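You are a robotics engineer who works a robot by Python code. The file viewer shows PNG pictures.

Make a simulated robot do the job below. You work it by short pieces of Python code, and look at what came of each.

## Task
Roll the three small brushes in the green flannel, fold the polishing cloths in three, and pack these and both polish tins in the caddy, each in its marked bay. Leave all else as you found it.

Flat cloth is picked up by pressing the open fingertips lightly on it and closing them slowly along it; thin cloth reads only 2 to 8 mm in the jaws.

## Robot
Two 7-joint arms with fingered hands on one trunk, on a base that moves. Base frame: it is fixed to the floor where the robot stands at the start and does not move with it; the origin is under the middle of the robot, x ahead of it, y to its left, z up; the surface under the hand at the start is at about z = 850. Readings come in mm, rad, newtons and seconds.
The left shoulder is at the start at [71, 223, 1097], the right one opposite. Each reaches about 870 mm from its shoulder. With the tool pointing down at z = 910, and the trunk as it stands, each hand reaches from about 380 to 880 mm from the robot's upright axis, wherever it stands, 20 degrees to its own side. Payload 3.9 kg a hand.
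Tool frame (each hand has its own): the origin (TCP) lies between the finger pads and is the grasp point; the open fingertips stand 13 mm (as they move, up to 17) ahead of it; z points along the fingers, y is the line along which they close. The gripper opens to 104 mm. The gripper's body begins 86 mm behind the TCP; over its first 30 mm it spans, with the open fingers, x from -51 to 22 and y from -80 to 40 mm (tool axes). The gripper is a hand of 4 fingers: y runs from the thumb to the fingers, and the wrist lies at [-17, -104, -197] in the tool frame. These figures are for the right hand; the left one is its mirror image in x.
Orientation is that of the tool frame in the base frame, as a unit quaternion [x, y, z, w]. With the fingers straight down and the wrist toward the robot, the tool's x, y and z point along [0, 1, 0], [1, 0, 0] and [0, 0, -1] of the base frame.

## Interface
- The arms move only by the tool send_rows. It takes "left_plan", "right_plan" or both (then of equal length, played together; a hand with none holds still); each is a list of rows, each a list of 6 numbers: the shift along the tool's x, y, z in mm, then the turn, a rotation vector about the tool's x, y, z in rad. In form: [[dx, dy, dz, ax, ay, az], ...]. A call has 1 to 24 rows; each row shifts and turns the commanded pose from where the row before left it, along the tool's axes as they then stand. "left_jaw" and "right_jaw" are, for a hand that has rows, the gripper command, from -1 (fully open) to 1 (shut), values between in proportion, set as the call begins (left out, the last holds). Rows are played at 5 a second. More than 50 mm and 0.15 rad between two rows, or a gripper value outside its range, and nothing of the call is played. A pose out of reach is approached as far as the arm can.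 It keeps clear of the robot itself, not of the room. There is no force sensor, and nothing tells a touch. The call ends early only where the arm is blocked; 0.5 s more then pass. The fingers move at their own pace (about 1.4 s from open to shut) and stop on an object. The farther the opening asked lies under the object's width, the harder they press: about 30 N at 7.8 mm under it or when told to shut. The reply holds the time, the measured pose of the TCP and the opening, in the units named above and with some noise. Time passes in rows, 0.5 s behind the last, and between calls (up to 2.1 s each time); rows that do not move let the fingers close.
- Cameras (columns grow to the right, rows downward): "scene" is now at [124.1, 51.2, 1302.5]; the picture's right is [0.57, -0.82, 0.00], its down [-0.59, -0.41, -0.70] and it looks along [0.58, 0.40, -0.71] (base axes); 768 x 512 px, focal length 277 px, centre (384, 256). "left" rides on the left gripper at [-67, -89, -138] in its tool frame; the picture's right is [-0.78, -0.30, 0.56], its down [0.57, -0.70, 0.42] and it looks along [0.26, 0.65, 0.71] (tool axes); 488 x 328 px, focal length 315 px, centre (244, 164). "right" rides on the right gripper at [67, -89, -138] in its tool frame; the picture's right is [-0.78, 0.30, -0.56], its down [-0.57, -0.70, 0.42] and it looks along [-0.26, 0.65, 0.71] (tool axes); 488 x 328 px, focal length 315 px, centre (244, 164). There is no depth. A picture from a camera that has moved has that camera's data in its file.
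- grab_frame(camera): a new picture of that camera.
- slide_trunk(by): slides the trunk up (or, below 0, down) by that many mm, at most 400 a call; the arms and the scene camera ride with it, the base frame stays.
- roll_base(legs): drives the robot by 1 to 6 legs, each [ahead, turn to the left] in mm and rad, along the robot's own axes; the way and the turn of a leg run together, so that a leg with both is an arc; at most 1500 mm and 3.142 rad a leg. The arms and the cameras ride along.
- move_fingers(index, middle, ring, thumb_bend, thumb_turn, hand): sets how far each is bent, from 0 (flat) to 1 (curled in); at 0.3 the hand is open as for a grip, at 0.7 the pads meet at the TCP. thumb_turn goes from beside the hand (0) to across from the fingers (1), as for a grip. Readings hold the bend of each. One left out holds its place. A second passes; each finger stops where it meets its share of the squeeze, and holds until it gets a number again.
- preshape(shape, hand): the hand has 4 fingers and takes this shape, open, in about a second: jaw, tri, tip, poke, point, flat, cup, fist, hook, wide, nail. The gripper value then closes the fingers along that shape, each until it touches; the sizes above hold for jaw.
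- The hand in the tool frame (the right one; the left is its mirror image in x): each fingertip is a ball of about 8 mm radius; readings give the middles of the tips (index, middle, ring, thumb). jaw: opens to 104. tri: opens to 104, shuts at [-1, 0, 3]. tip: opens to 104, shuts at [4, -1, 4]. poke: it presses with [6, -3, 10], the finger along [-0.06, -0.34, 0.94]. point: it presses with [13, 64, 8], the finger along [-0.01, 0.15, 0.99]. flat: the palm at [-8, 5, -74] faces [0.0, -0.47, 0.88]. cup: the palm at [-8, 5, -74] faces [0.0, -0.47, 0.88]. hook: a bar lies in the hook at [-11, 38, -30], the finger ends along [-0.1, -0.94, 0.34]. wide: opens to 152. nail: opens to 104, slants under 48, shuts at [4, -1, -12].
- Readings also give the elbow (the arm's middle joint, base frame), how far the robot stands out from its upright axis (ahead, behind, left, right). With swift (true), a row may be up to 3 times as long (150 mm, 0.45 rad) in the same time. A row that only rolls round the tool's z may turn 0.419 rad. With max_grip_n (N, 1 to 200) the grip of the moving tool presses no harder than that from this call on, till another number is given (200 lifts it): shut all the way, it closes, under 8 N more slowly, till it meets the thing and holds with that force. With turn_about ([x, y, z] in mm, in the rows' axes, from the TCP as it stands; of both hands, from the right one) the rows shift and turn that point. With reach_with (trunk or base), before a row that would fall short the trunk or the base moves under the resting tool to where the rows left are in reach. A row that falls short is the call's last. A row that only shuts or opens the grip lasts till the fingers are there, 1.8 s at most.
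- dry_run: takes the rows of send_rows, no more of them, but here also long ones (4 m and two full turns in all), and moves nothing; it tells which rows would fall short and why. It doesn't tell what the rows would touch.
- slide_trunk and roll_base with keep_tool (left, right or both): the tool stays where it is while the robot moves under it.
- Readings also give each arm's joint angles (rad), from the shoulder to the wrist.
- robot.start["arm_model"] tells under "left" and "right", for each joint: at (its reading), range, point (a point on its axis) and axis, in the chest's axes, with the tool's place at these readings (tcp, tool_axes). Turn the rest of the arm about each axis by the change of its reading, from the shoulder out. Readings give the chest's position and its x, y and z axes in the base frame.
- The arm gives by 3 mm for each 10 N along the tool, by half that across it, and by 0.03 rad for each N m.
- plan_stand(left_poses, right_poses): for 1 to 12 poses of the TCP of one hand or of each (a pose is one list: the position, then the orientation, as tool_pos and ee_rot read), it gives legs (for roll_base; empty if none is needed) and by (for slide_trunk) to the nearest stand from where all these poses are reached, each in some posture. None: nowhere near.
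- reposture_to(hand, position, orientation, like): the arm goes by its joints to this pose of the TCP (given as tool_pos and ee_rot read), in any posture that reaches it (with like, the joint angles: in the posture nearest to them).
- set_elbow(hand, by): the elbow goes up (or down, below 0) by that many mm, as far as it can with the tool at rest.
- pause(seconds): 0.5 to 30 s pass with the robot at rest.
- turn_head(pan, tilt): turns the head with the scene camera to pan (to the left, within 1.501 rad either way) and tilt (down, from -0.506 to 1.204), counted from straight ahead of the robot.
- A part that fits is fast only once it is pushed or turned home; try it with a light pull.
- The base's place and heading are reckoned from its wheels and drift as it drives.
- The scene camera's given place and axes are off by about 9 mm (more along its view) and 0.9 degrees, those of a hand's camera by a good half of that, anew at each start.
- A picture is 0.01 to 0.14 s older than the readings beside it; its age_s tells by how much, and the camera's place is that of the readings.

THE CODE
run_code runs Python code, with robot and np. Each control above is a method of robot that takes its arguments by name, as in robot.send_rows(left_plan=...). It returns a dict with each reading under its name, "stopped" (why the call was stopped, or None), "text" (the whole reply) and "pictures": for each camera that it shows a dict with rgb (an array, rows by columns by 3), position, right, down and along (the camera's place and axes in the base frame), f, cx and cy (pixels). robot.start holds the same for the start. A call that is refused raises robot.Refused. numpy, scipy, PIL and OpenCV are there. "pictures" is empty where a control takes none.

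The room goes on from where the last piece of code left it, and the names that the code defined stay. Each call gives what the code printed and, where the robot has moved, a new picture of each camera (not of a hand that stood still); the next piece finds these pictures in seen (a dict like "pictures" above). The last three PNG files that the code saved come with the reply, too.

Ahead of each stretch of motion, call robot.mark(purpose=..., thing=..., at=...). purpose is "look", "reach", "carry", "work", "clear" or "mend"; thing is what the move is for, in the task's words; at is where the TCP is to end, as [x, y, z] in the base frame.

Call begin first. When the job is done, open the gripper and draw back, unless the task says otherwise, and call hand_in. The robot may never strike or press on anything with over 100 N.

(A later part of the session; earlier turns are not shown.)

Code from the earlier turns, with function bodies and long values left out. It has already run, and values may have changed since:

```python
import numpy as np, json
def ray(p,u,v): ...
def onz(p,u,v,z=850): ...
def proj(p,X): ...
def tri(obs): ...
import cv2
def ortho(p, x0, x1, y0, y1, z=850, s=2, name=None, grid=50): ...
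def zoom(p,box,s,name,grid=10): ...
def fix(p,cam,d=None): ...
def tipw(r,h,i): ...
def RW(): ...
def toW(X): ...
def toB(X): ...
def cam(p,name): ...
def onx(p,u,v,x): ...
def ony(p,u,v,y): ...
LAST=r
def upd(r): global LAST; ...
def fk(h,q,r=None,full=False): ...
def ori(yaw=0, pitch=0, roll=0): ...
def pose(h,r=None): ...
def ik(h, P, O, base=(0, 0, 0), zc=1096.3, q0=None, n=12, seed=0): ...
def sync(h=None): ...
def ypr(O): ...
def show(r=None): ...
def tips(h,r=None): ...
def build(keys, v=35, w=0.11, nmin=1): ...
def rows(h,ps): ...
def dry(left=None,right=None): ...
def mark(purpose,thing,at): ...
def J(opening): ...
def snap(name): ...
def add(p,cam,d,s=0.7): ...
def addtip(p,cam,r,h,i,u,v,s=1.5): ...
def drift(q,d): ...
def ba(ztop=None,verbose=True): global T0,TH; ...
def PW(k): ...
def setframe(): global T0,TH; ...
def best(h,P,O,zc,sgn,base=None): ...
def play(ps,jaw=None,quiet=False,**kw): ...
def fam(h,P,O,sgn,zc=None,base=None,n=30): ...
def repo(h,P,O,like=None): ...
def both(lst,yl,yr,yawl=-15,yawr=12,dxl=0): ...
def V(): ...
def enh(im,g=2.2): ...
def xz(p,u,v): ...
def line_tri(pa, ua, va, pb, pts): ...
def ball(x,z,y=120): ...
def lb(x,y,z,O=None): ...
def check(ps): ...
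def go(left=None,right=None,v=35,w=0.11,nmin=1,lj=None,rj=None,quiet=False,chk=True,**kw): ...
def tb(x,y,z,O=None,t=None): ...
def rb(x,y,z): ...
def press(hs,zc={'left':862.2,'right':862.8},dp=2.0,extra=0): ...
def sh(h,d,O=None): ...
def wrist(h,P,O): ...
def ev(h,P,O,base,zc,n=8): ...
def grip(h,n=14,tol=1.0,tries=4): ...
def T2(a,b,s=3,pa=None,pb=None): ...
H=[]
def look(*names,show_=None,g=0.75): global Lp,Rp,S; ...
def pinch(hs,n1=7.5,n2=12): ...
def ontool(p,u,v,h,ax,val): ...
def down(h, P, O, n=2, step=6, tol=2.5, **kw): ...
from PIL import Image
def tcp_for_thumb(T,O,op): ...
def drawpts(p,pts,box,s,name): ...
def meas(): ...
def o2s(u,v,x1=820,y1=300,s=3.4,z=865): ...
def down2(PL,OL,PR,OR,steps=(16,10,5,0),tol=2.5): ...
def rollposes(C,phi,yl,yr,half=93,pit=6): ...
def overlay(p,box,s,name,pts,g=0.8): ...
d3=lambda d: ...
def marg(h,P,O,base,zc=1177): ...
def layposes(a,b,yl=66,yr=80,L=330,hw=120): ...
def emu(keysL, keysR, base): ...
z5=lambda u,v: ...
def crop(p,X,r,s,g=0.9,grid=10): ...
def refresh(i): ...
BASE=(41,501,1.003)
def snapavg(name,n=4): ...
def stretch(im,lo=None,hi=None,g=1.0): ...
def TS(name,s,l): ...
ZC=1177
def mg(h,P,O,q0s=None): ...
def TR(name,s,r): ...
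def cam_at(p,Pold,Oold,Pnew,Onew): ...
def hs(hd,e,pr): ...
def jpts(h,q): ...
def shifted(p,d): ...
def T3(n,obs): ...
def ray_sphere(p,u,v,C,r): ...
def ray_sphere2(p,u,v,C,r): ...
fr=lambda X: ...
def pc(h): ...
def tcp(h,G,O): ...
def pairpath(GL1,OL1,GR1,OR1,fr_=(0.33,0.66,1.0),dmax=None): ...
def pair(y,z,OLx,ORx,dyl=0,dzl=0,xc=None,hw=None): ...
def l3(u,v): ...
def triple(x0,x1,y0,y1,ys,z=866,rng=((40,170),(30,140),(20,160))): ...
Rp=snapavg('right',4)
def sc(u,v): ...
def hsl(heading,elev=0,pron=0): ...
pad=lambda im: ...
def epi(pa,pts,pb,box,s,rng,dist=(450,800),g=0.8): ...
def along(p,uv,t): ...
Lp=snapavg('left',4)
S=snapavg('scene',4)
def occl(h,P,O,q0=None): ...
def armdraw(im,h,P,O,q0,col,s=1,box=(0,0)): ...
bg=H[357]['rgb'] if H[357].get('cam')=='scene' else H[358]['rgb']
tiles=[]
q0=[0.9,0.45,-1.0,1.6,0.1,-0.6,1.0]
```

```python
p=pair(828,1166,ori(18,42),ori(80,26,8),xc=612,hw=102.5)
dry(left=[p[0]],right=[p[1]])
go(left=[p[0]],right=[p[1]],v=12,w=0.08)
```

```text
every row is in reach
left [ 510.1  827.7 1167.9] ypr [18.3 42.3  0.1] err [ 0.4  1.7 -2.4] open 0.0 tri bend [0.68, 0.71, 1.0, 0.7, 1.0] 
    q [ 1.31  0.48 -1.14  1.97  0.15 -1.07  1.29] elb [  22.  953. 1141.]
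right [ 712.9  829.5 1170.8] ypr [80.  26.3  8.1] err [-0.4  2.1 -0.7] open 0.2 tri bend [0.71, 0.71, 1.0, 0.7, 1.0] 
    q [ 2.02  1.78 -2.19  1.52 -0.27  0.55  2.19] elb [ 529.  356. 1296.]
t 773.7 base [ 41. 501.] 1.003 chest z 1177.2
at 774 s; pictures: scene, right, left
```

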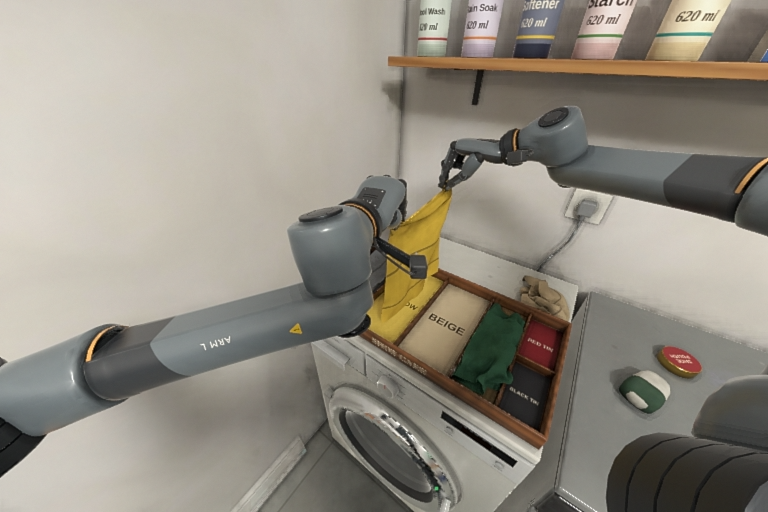

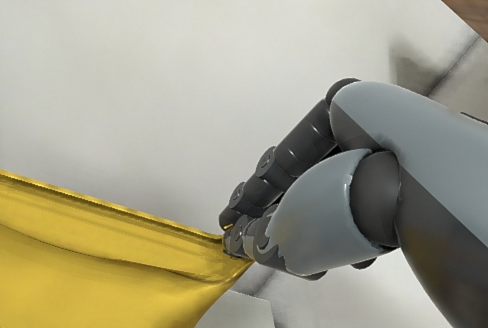

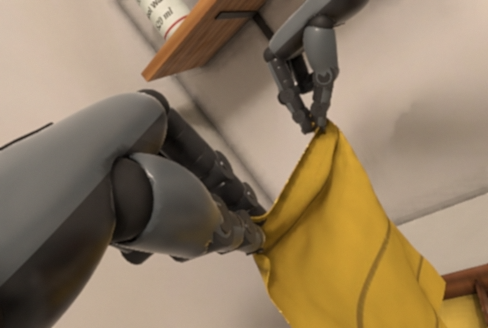

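```python
look('scene','left','right')
S=snapavg('scene',4)
Image.fromarray(crop(S,(615,830,1000),90,6,g=1.0,grid=20)).save('s.png')
```

```text
at 774 s; pictures: l.png, r.png, s.png
```

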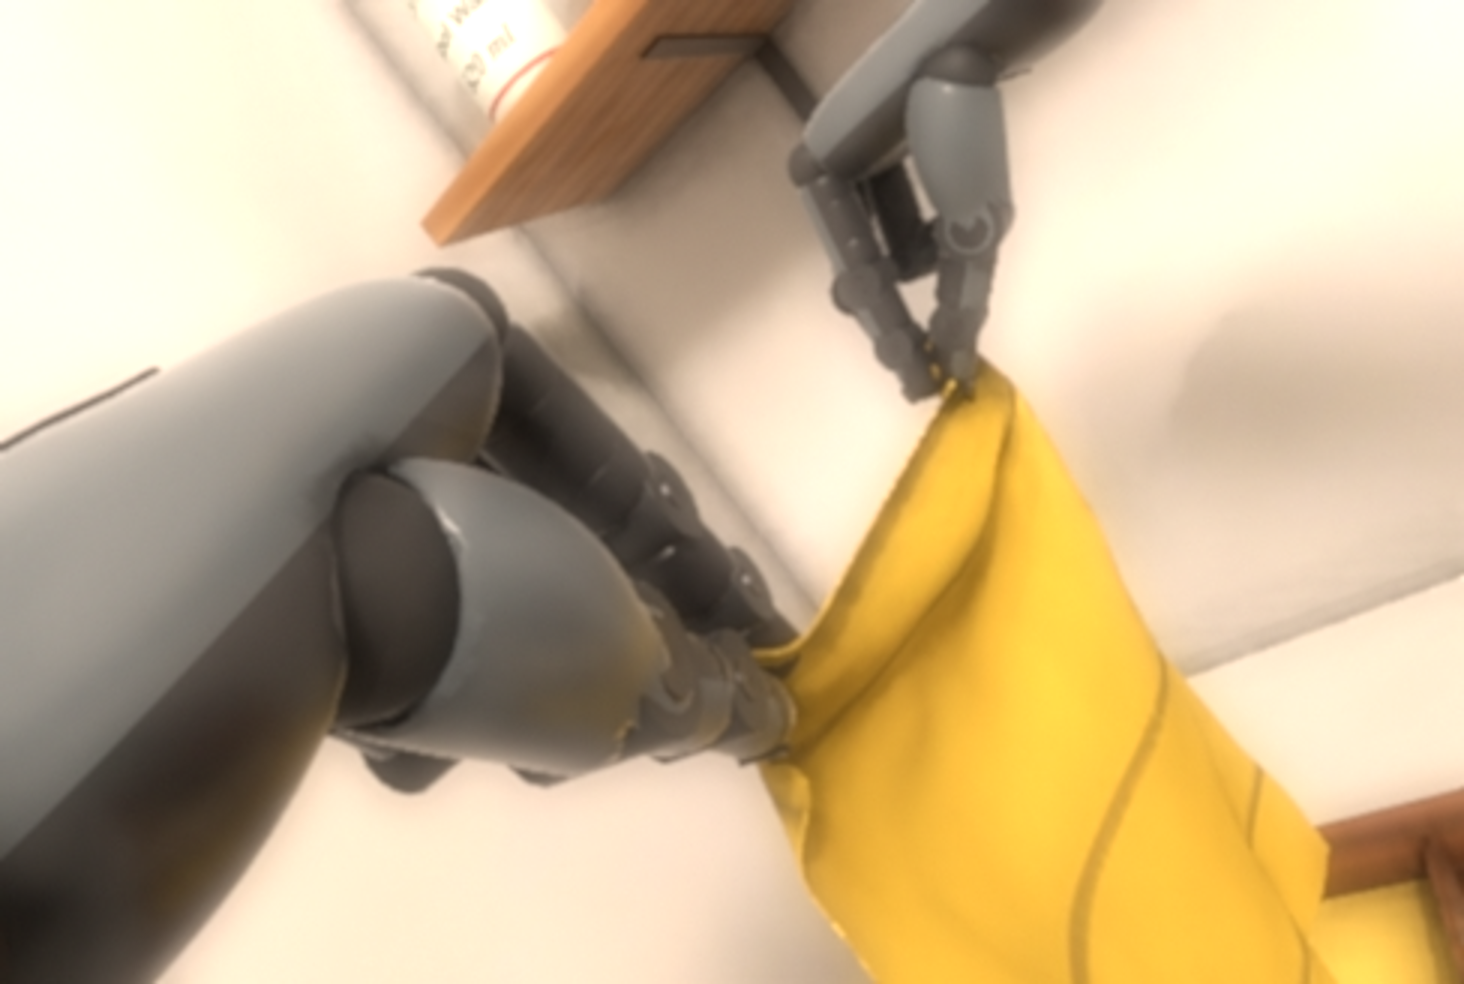

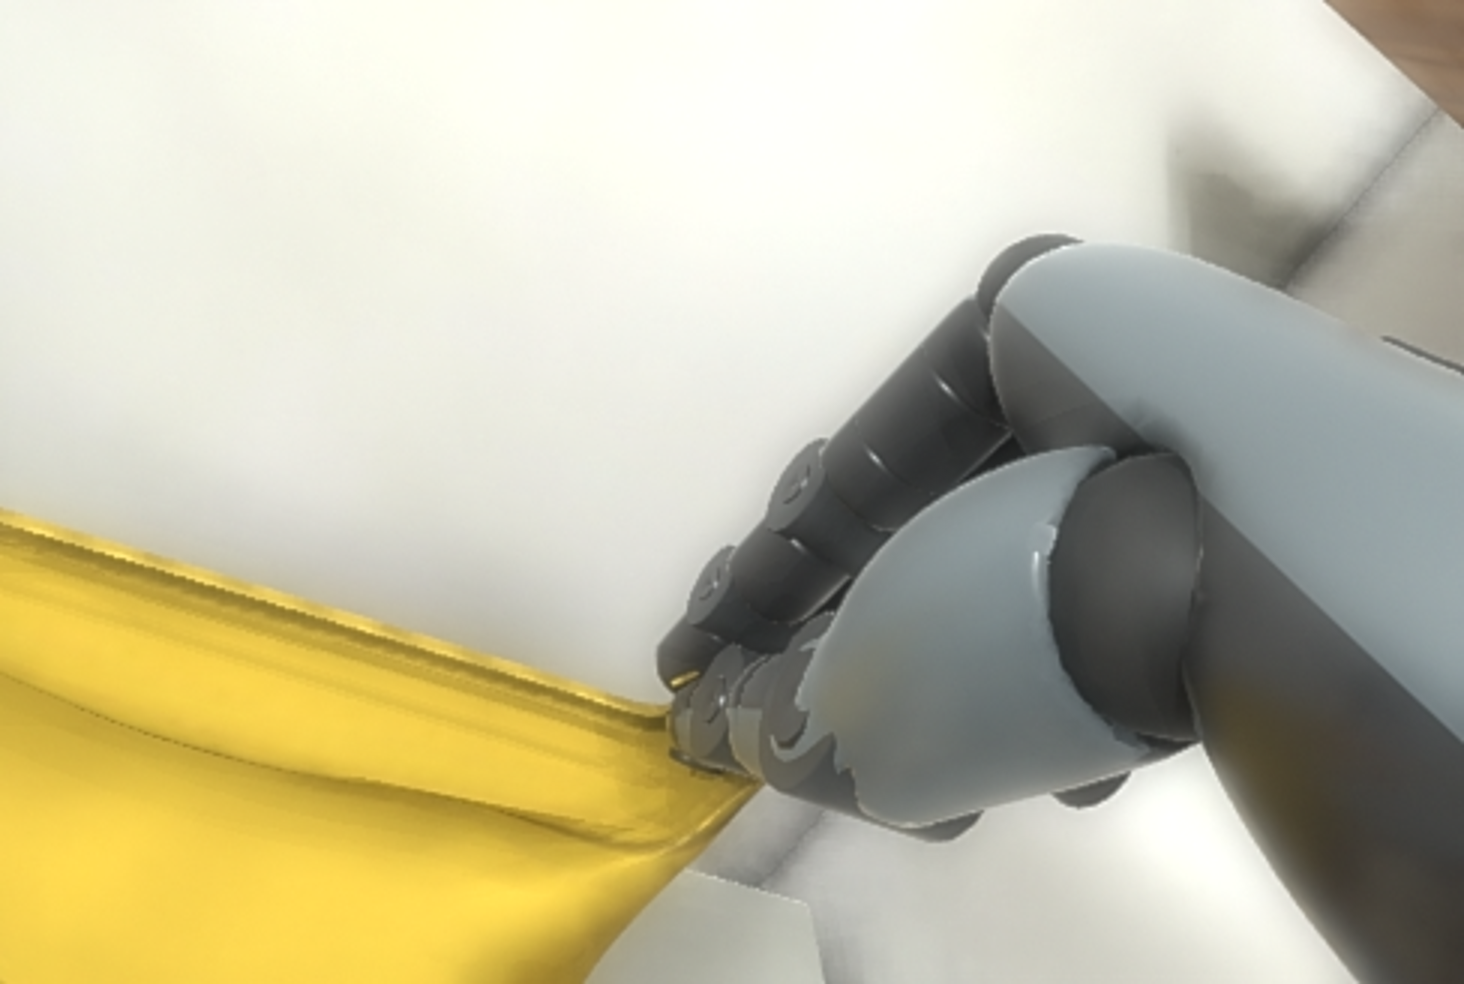

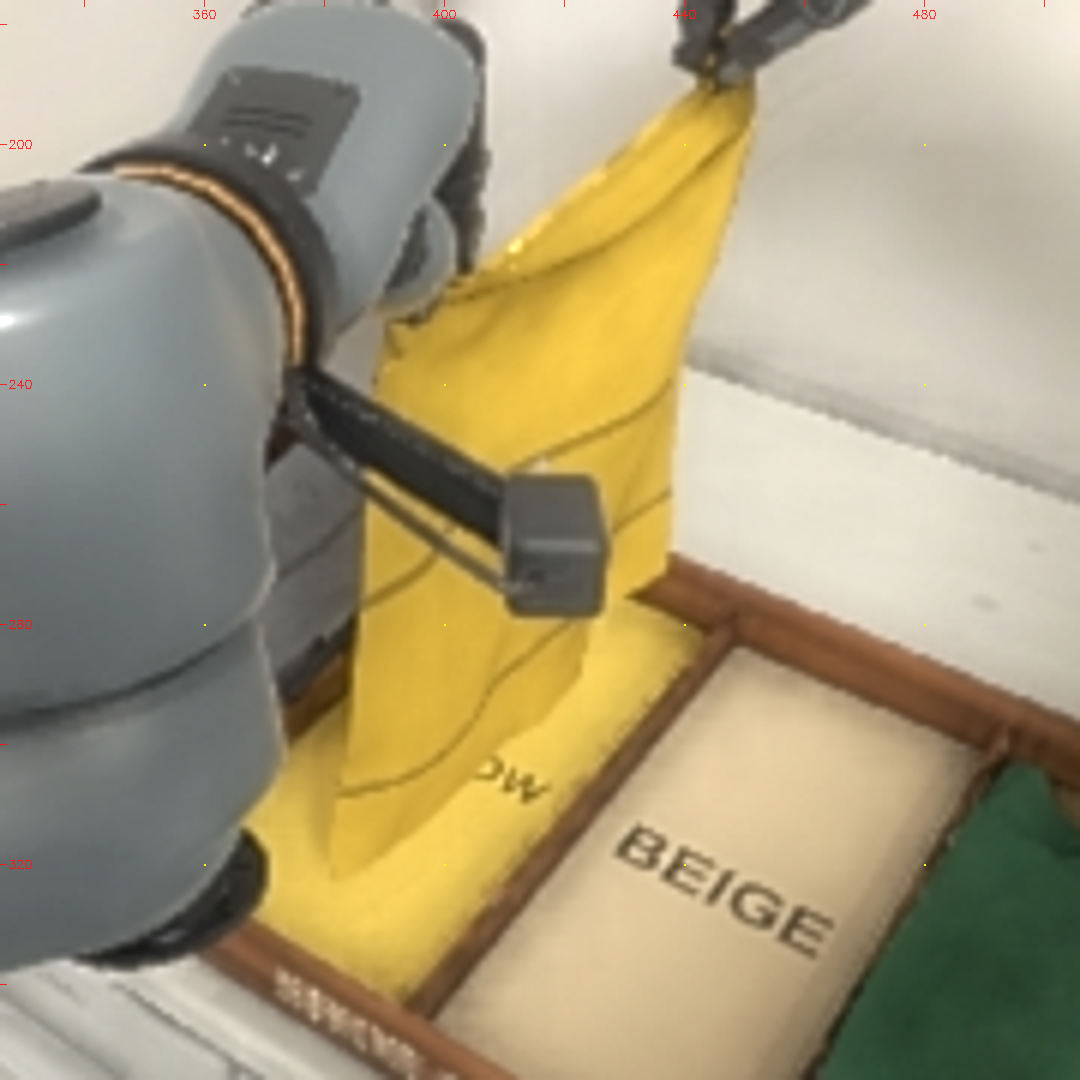

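```python
def sc(u,v): return (326+u/6,176+v/6)
F=TS('far corner',sc(667,572),l3(1328,848))
TS('far stripe',sc(670,492),l3(1260,765))
TS('far mid stripe',sc(676,378),l3(1163,650))
for q in [(331,878),(400,840),(470,780),(530,730),(582,675),(590,620),(630,598)]:
    print(q,[onz(S,*sc(*q),z).round().tolist() for z in (880,890)])
print([onz(S,*sc(340,797),z).round().tolist() for z in (928,938)])
```

```text
far corner [775.2 838.7 877.4] [[0.0, -0.1], [0.1, 0.2]]
far stripe [715.2 821.  971. ] [[-0.1, -0.3], [0.7, 0.4]]
far mid stripe [ 685.5  814.7 1047.2] [[-0.2, -0.1], [0.5, -0.0]]
(331, 878) [[513.0, 859.0, 880.0], [506.0, 854.0, 890.0]]
(400, 840) [[546.0, 847.0, 880.0], [538.0, 843.0, 890.0]]
(470, 780) [[592.0, 842.0, 880.0], [583.0, 837.0, 890.0]]
(530, 730) [[634.0, 836.0, 880.0], [624.0, 832.0, 890.0]]
(582, 675) [[679.0, 835.0, 880.0], [669.0, 831.0, 890.0]]
(590, 620) [[716.0, 851.0, 880.0], [705.0, 846.0, 890.0]]
(630, 598) [[742.0, 843.0, 880.0], [731.0, 838.0, 890.0]]
[[514.0, 856.0, 928.0], [506.0, 850.0, 938.0]]
at 774 s; pictures: none, as the robot has not moved
```

```python
p=pair(812,1160,ori(20,42),ori(80,3,6),xc=603,hw=102.5,dyl=-14)
dry(left=[p[0]],right=[p[1]])
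go(left=[p[0]],right=[p[1]],v=8,w=0.07)
```

```text
every row is in reach
left [ 503.1  798.2 1162.5] ypr [20.1 42.1  0.4] err [ 2.4  2.2 -1.8] open 0.0 tri bend [0.68, 0.71, 1.0, 0.7, 1.0] 
    q [ 1.33  0.43 -1.18  2.02  0.11 -1.2   1.34] elb [  36.  945. 1140.]
right [ 703.8  815.5 1162.8] ypr [79.9  3.1  6.4] err [-0.5  2.4 -2. ] open 0.2 tri bend [0.7, 0.71, 1.0, 0.7, 1.0] 
    q [ 2.09  1.58 -2.19  1.25 -0.63  0.98  2.54] elb [ 532.  410. 1324.]
t 775.8 base [ 41. 501.] 1.003 chest z 1176.7
at 776 s; pictures: scene, right, left
```

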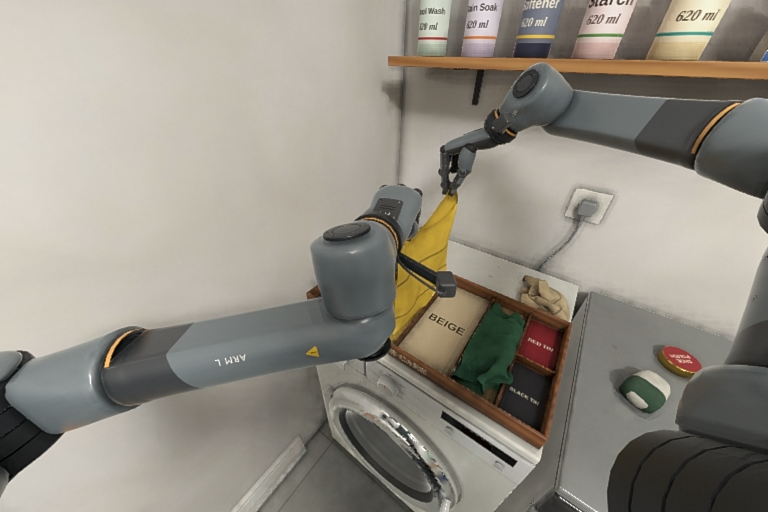

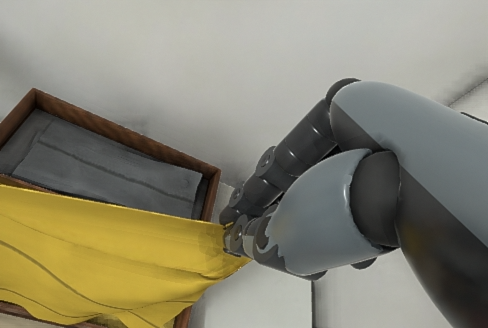

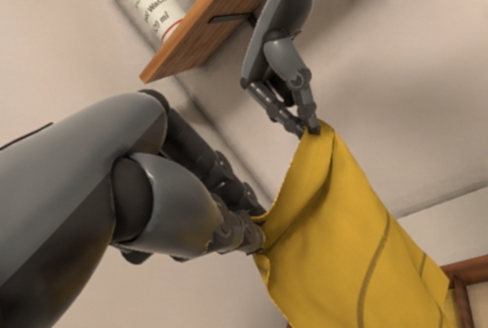

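```python
look('scene','left','right')
S=snapavg('scene',4)
Image.fromarray(crop(S,(615,830,1000),90,6,g=1.0,grid=20)).save('s.png')
```

```text
at 776 s; pictures: l.png, r.png, s.png
```

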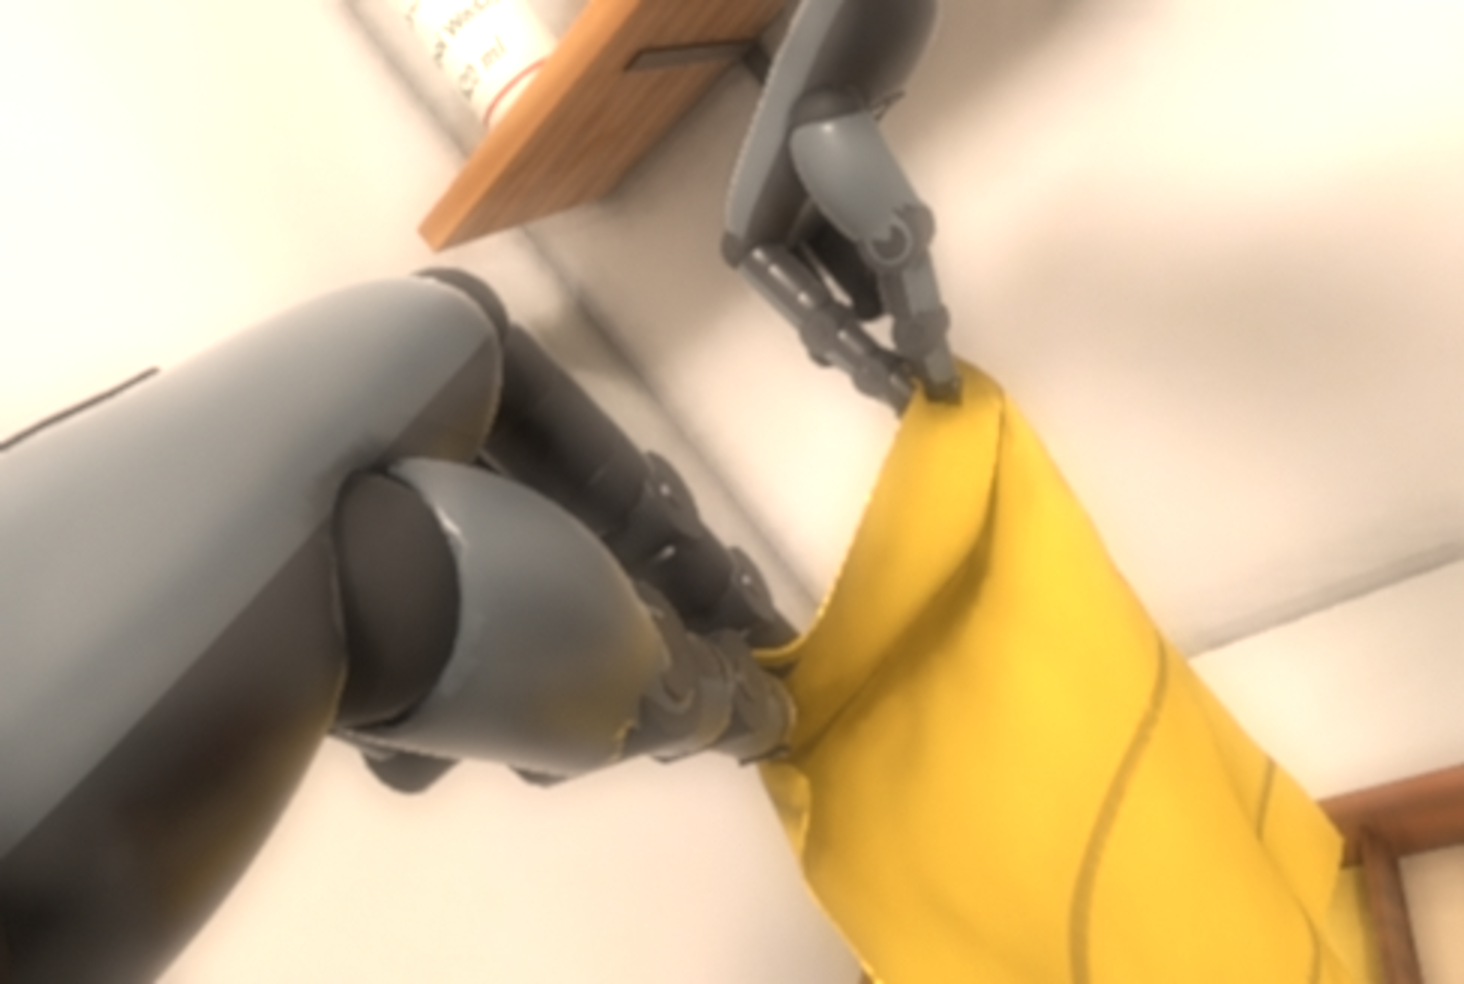

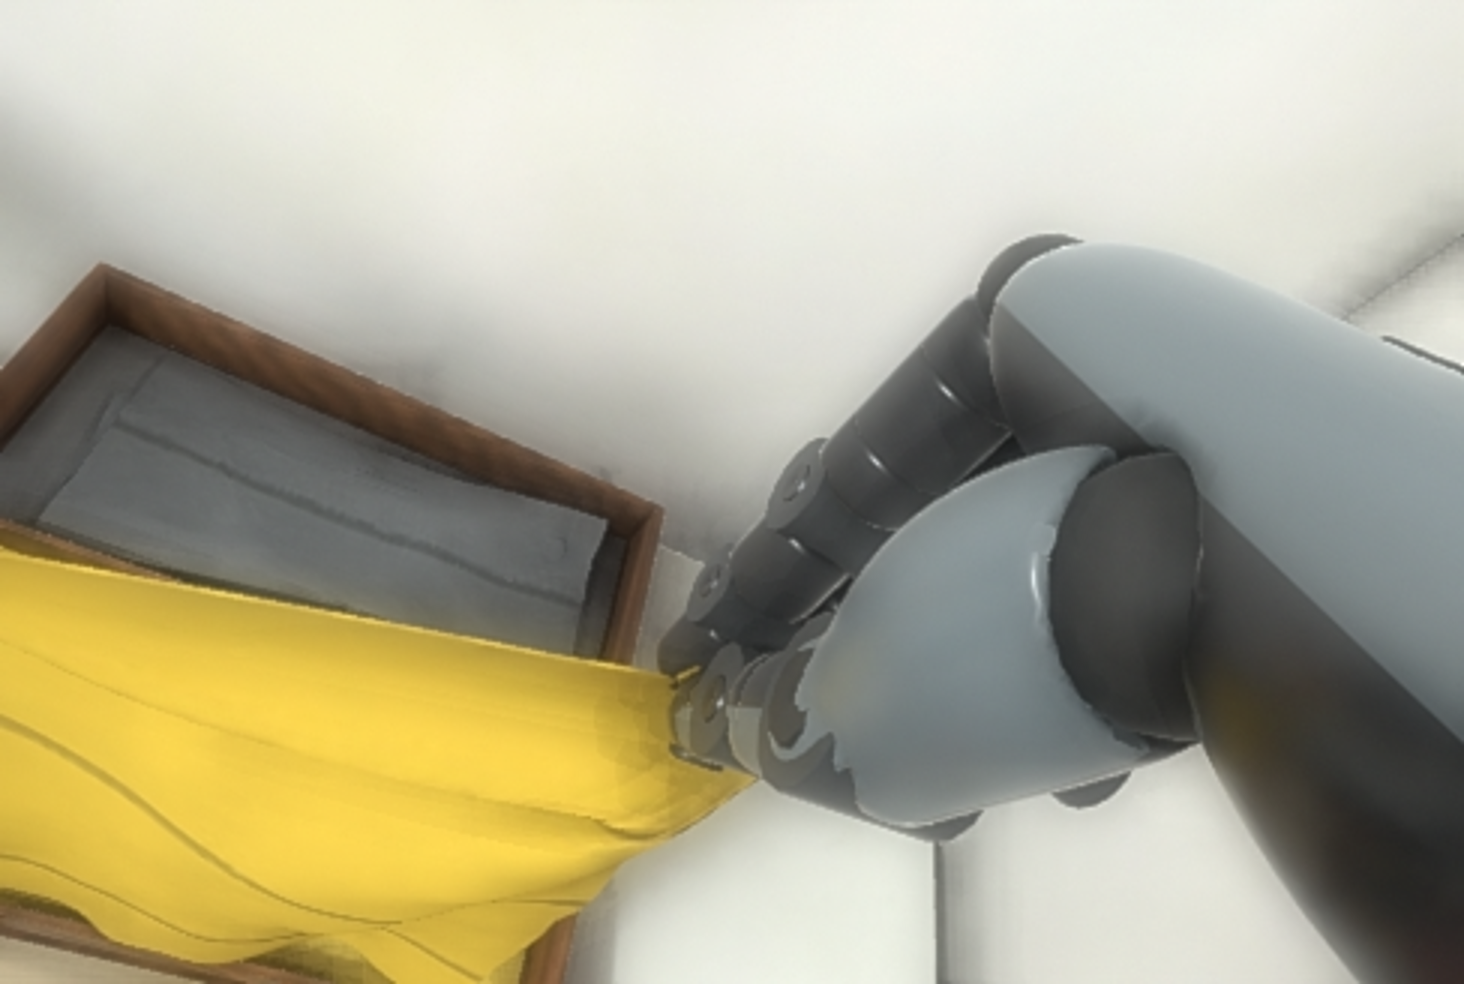

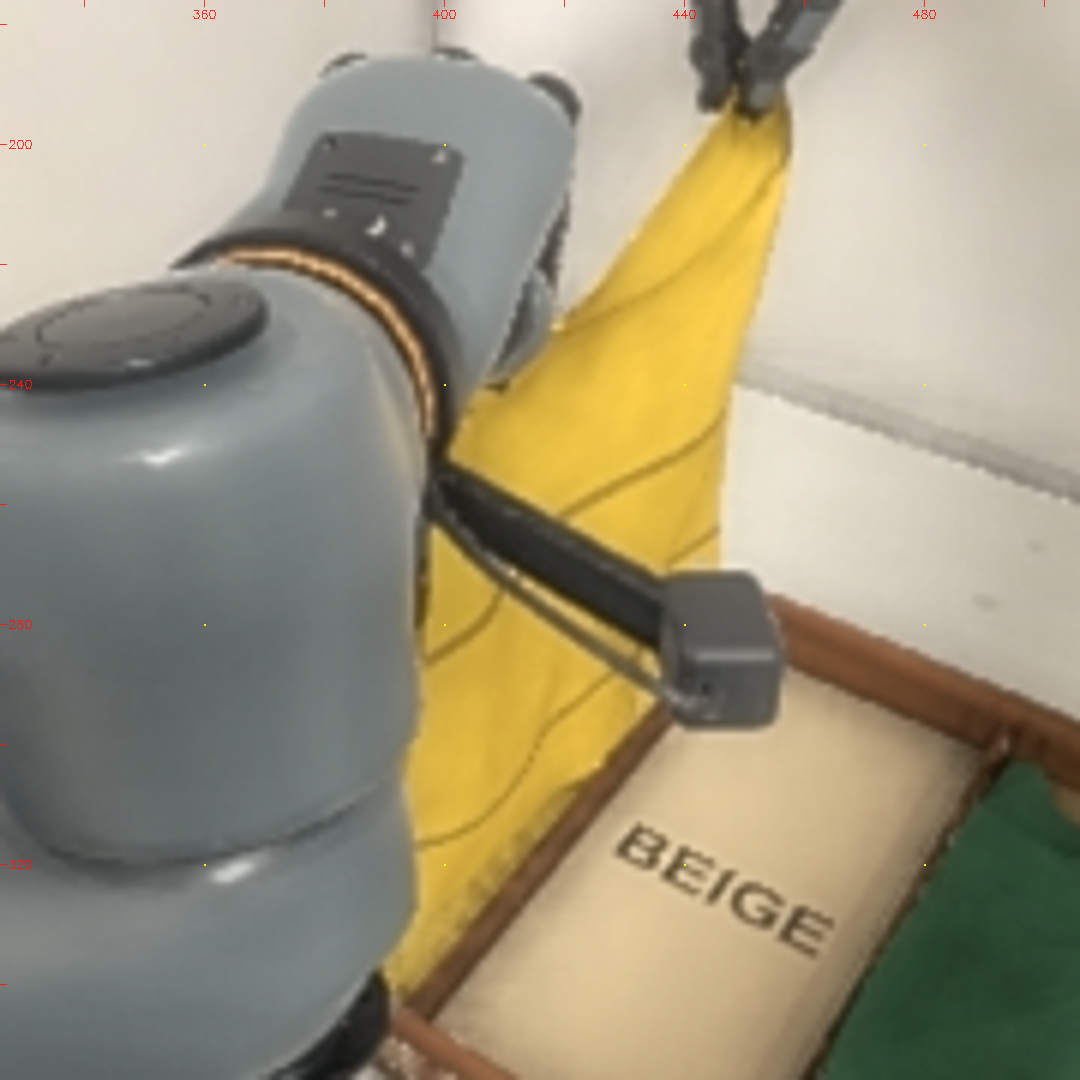

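```python
P,e=tri([(S,*sc(720,527)),(Lp,*l3(1274,757)),(Rp,*l3(487,981))]); print('far stripe',P.round(1),np.round(e,1).tolist())
P,e=tri([(S,*sc(728,405)),(Lp,*l3(1160,630)),(Rp,*l3(585,900))]); print('far mid stripe',P.round(1),np.round(e,1).tolist())
print([onz(Lp,*l3(1342,838),z).round().tolist() for z in (880,890,900)])
for q in [(0,888),(80,915),(110,938),(200,966),(260,955),(330,938),(365,950),(395,982)]:
    print(q,[onz(Rp,*l3(*q),z).round().tolist() for z in (875,890)],[np.round(proj(S,onz(Rp,*l3(*q),z)),1).tolist() for z in (875,890)])
Image.fromarray(stretch(zoom(S,(385,280,445,345),14,None,grid=5),60,220)).save('a.png')
Image.fromarray(stretch(zoom(Rp,(0,260,200,328),7,None,grid=10),40,200)).save('b.png')
```

```text
far stripe [725.9 799.1 953.1] [[-0.0, 0.1], [0.5, -0.4], [0.1, -0.9]]
far mid stripe [ 733.   810.2 1015.6] [[-0.6, -1.7], [0.9, 2.4], [-0.9, 3.9]]
[[759.0, 808.0, 880.0], [747.0, 804.0, 890.0], [735.0, 800.0, 900.0]]
(0, 888) [[569.0, 807.0, 875.0], [572.0, 804.0, 890.0]] [[411.5, 318.8], [413.4, 314.5]]
(80, 915) [[597.0, 804.0, 875.0], [598.0, 802.0, 890.0]] [[417.9, 312.7], [419.6, 308.6]]
(110, 938) [[609.0, 799.0, 875.0], [610.0, 797.0, 890.0]] [[422.0, 310.6], [423.5, 306.6]]
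(200, 966) [[641.0, 797.0, 875.0], [641.0, 794.0, 890.0]] [[428.7, 303.7], [430.1, 300.0]]
(260, 955) [[659.0, 804.0, 875.0], [658.0, 802.0, 890.0]] [[429.3, 298.5], [430.7, 295.0]]
(330, 938) [[681.0, 815.0, 875.0], [679.0, 812.0, 890.0]] [[429.6, 292.3], [430.9, 289.0]]
(365, 950) [[695.0, 814.0, 875.0], [693.0, 811.0, 890.0]] [[432.4, 289.6], [433.6, 286.4]]
(395, 982) [[710.0, 805.0, 875.0], [708.0, 803.0, 890.0]] [[437.5, 287.9], [438.6, 284.8]]
at 776 s; pictures: a.png, b.png
```

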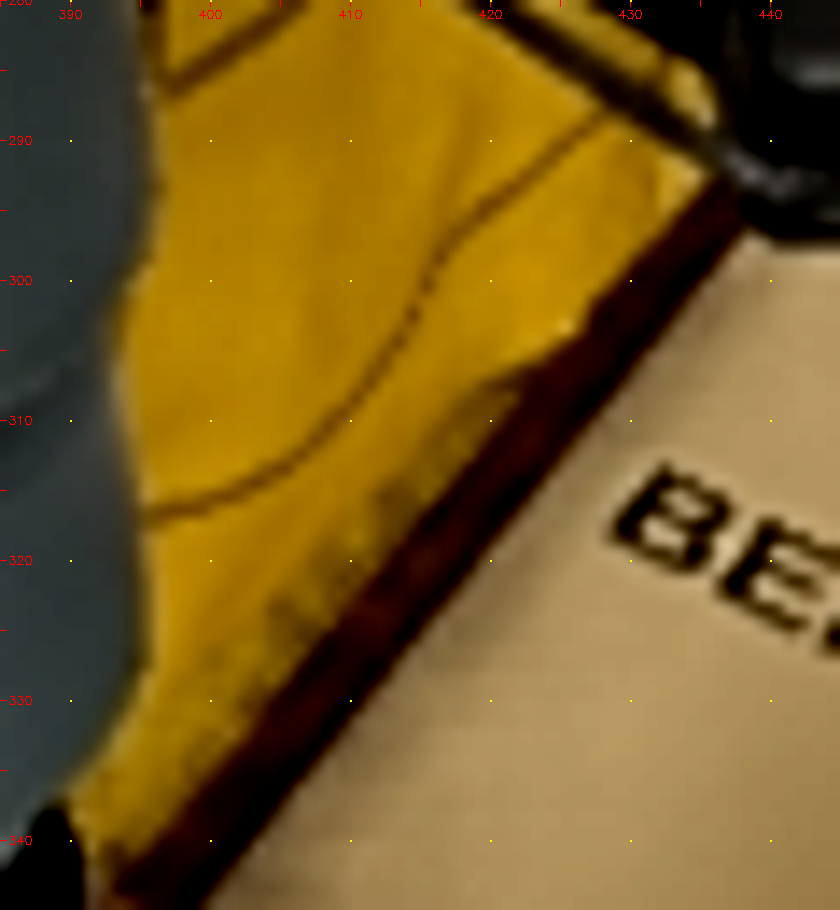

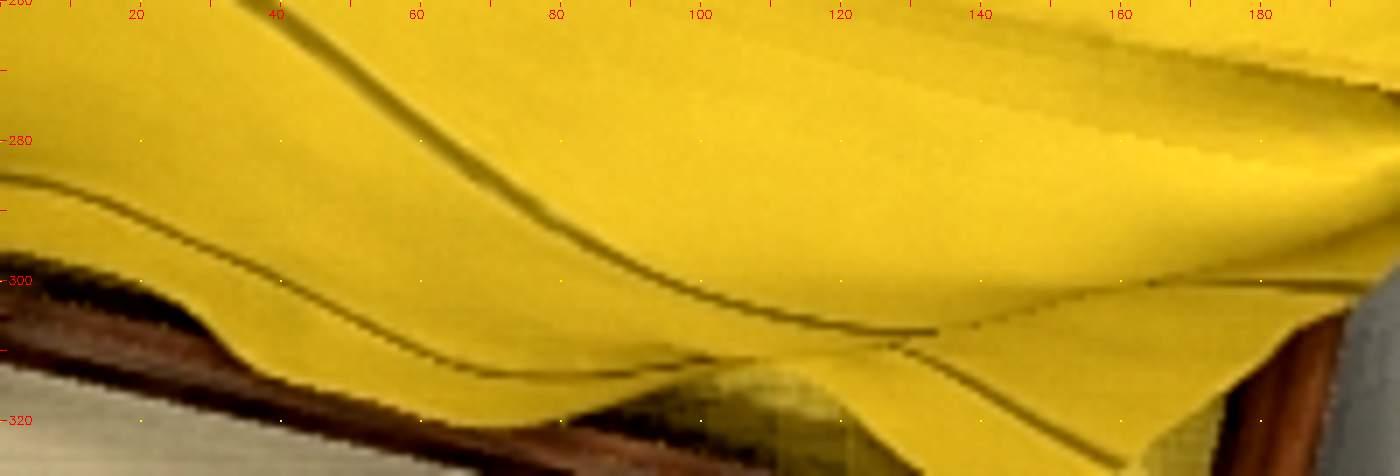

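```python
def curve_tri(pa,A,pb,Bc,rng=(150,700)):
    # for each point of A (px in pa) find depth where it projects on polyline Bc (px in pb)
    Bc=np.array(Bc,float); dense=np.vstack([np.linspace(Bc[i],Bc[i+1],30) for i in range(len(Bc)-1)])
    out=[]
    for a in A:
        ts=np.arange(*rng,0.5); X=np.array([along(pa,a,t) for t in ts]); uv=np.array([proj(pb,x) for x in X])
        d=np.linalg.norm(uv[:,None]-dense[None],axis=2).min(1); k=d.argmin(); out.append(X[k]); print(a,X[k].round(1),round(d[k],1))
    return np.array(out)
sst=[(395,317.3),(400,316.3),(405,313.5),(410,308.5),(414,303.5),(417,297.5),(422,293.5),(428,288.3),(432,284.5)]
c=curve_tri(Rp,[(0,285.3),(10,287.5),(20,291.5),(40,299.5),(60,310),(75,313.7)],S,sst,(300,480))
for z in (920,935,950): print(z,[onz(S,*q,z).round().tolist() for q in sst[:3]])
sm=[(397,286.7),(406.5,280),(409,275),(421,261.5),(440,251),(447,244)]
c=curve_tri(Rp,[(0,239),(20,249),(40,262),(60,278),(80,292)],S,sm,(200,400))
```

```text
(0, 285.3) [572.5 806.8 924.7] 0.0
(10, 287.5) [583.1 803.9 940. ] 0.1
(20, 291.5) [592.1 802.6 940.1] 0.0
(40, 299.5) [610.5 799.8 940.9] 0.0
(60, 310) [630.3 793.9 947.7] 0.1
(75, 313.7) [643.8 795.1 939.8] 0.8
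920 [[515.0, 822.0, 920.0], [524.0, 814.0, 920.0], [538.0, 810.0, 920.0]]
935 [[503.0, 815.0, 935.0], [512.0, 808.0, 935.0], [526.0, 803.0, 935.0]]
950 [[492.0, 808.0, 950.0], [500.0, 801.0, 950.0], [514.0, 796.0, 950.0]]
(0, 239) [ 572.2  817.9 1020.2] 0.1
(20, 249) [ 590.3  809.9 1037.1] 0.0
(40, 262) [ 606.1  804.5 1039.1] 0.1
(60, 278) [ 622.9  796.4 1043.9] 0.1
(80, 292) [ 638.8  790.2 1046.8] 0.2
at 776 s; pictures: none, as the robot has not moved
```

```python
def pr2(yl,zl,yr,zr,OLx,ORx,xc=607,hw=101.5):
    return (tcp('left',(xc-hw,yl-1.5,zl+1.5),OLx),OLx),(tcp('right',(xc+hw,yr-2,zr+1.5),ORx),ORx)
p1=pr2(800,1146,824,1122,ori(20,42),ori(80,3,6))
p2=pr2(836,1106,858,1082,ori(22,40),ori(80,3,6))
dry(left=[p1[0],p2[0]],right=[p1[1],p2[1]])
go(left=[p1[0],p2[0]],right=[p1[1],p2[1]],v=8,w=0.05)
look('scene','left','right')
S=snapavg('scene',4)
Image.fromarray(stretch(zoom(S,(350,230,460,350),9,None,grid=10),50,220)).save('s.png')
```

```text
every row is in reach
left [ 506.   834.1 1110.5] ypr [22.3 40.3  0.6] err [ 0.1  1.6 -1.3] open 0.0 tri bend [0.68, 0.71, 1.0, 0.7, 1.0] 
    q [ 1.25  0.46 -1.24  1.95  0.04 -1.11  1.37] elb [  20.  949. 1118.]
right [ 705.7  861.2 1087.4] ypr [79.9  3.1  6.4] err [-1.7  2.6  0.1] open 0.2 tri bend [0.7, 0.71, 1.0, 0.7, 1.0] 
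    q [ 1.89  1.45 -2.16  1.23 -0.52  0.8   2.47] elb [ 543.  448. 1309.]
t 779.3 base [ 41. 501.] 1.003 chest z 1176.7
at 780 s; pictures: scene, right, left, l.png, r.png, s.png
```

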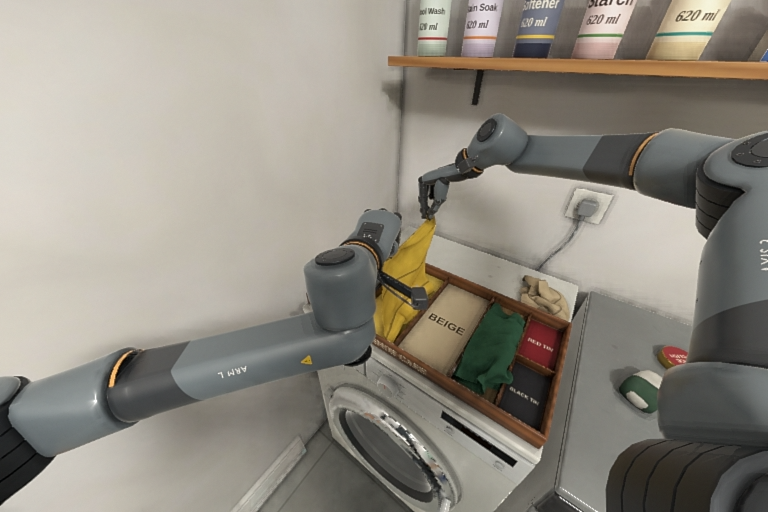

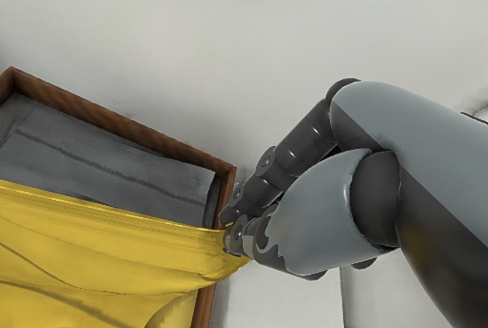

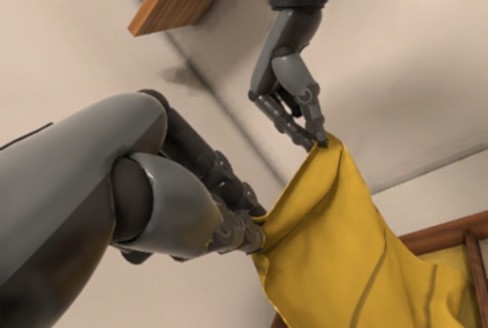

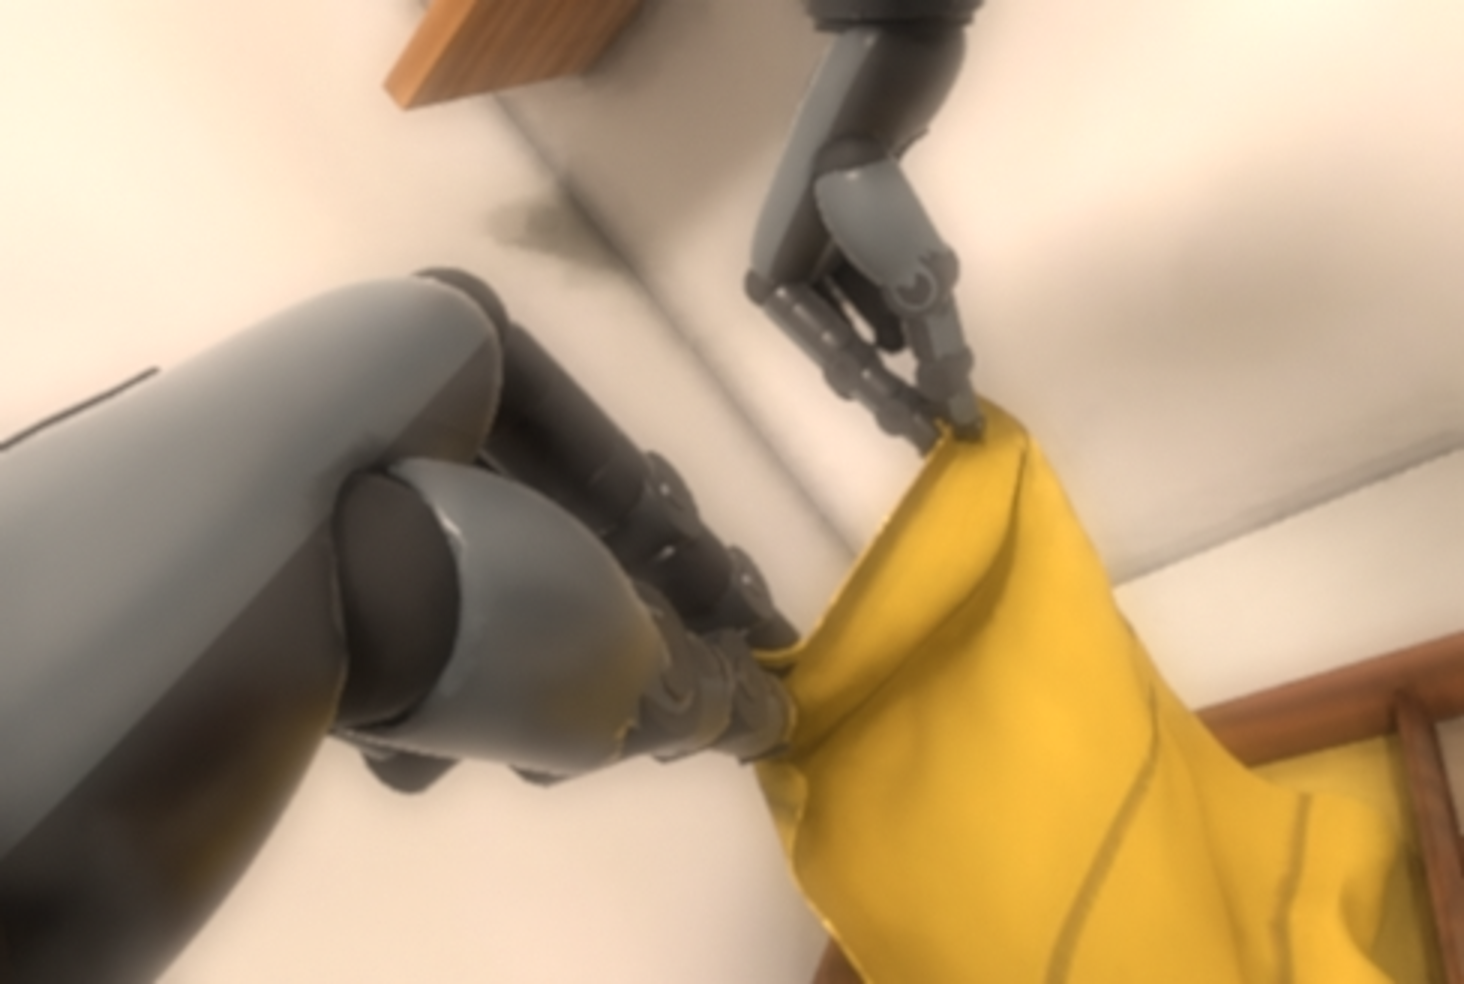

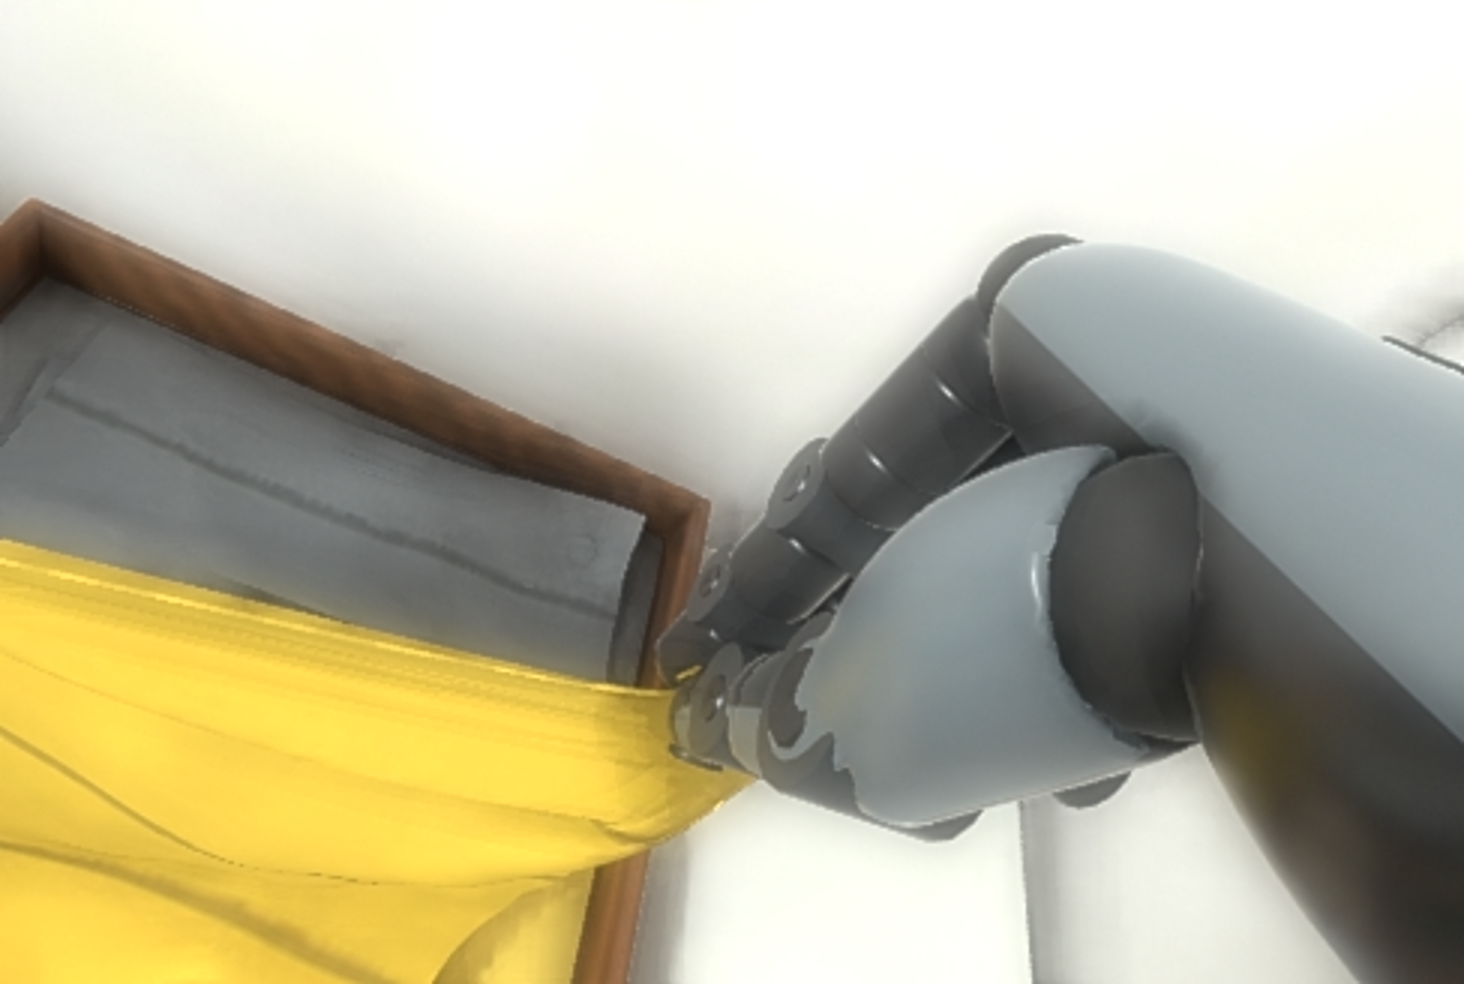

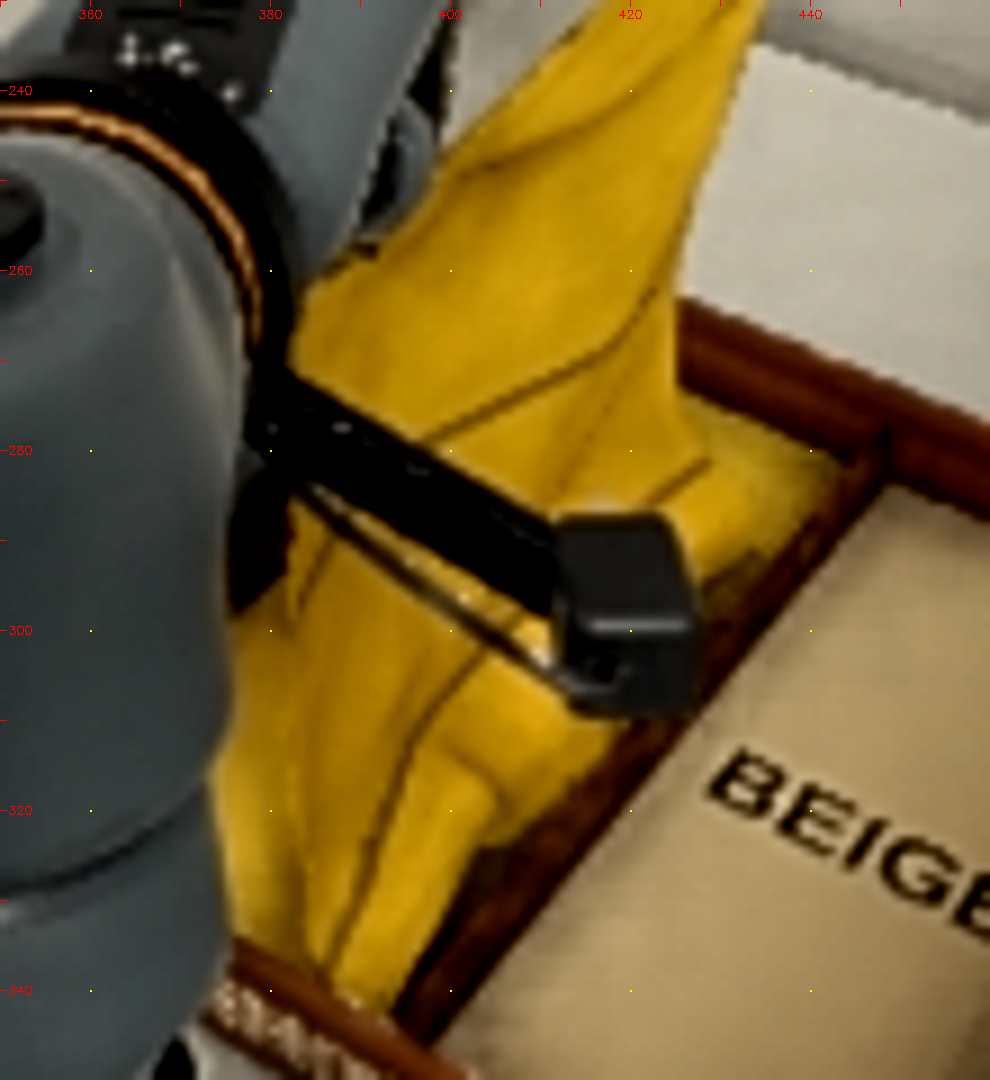

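```python
TS('far stripe',(428.8,281.3),l3(1306,795))
for z in (862,875):
    print(z,[onz(S,*q,z).round().tolist() for q in [(428.8,281.3),(422,286.5),(403.5,302),(396,311),(390,328),(386,338),(405,319),(393,341),(435,287),(418,311),(403,324)]])
print([onz(Rp,*l3(*q),862).round().tolist() for q in [(0,845),(200,885),(400,982)]])
Image.fromarray(stretch(zoom(Lp,(370,220,488,328),8,None,grid=10),30,200)).save('a.png')
```

```text
far stripe [750.5 851.3 848.1] [[-0.1, -0.1], [0.4, -0.0]]
862 [[735.0, 844.0, 862.0], [703.0, 850.0, 862.0], [618.0, 860.0, 862.0], [579.0, 858.0, 862.0], [523.0, 840.0, 862.0], [493.0, 831.0, 862.0], [570.0, 825.0, 862.0], [496.0, 812.0, 862.0], [723.0, 818.0, 862.0], [613.0, 812.0, 862.0], [553.0, 821.0, 862.0]]
875 [[721.0, 839.0, 875.0], [690.0, 844.0, 875.0], [607.0, 854.0, 875.0], [568.0, 852.0, 875.0], [514.0, 834.0, 875.0], [485.0, 825.0, 875.0], [559.0, 820.0, 875.0], [488.0, 807.0, 875.0], [709.0, 813.0, 875.0], [601.0, 807.0, 875.0], [543.0, 815.0, 875.0]]
[[576.0, 853.0, 862.0], [633.0, 855.0, 862.0], [704.0, 841.0, 862.0]]
at 780 s; pictures: a.png
```

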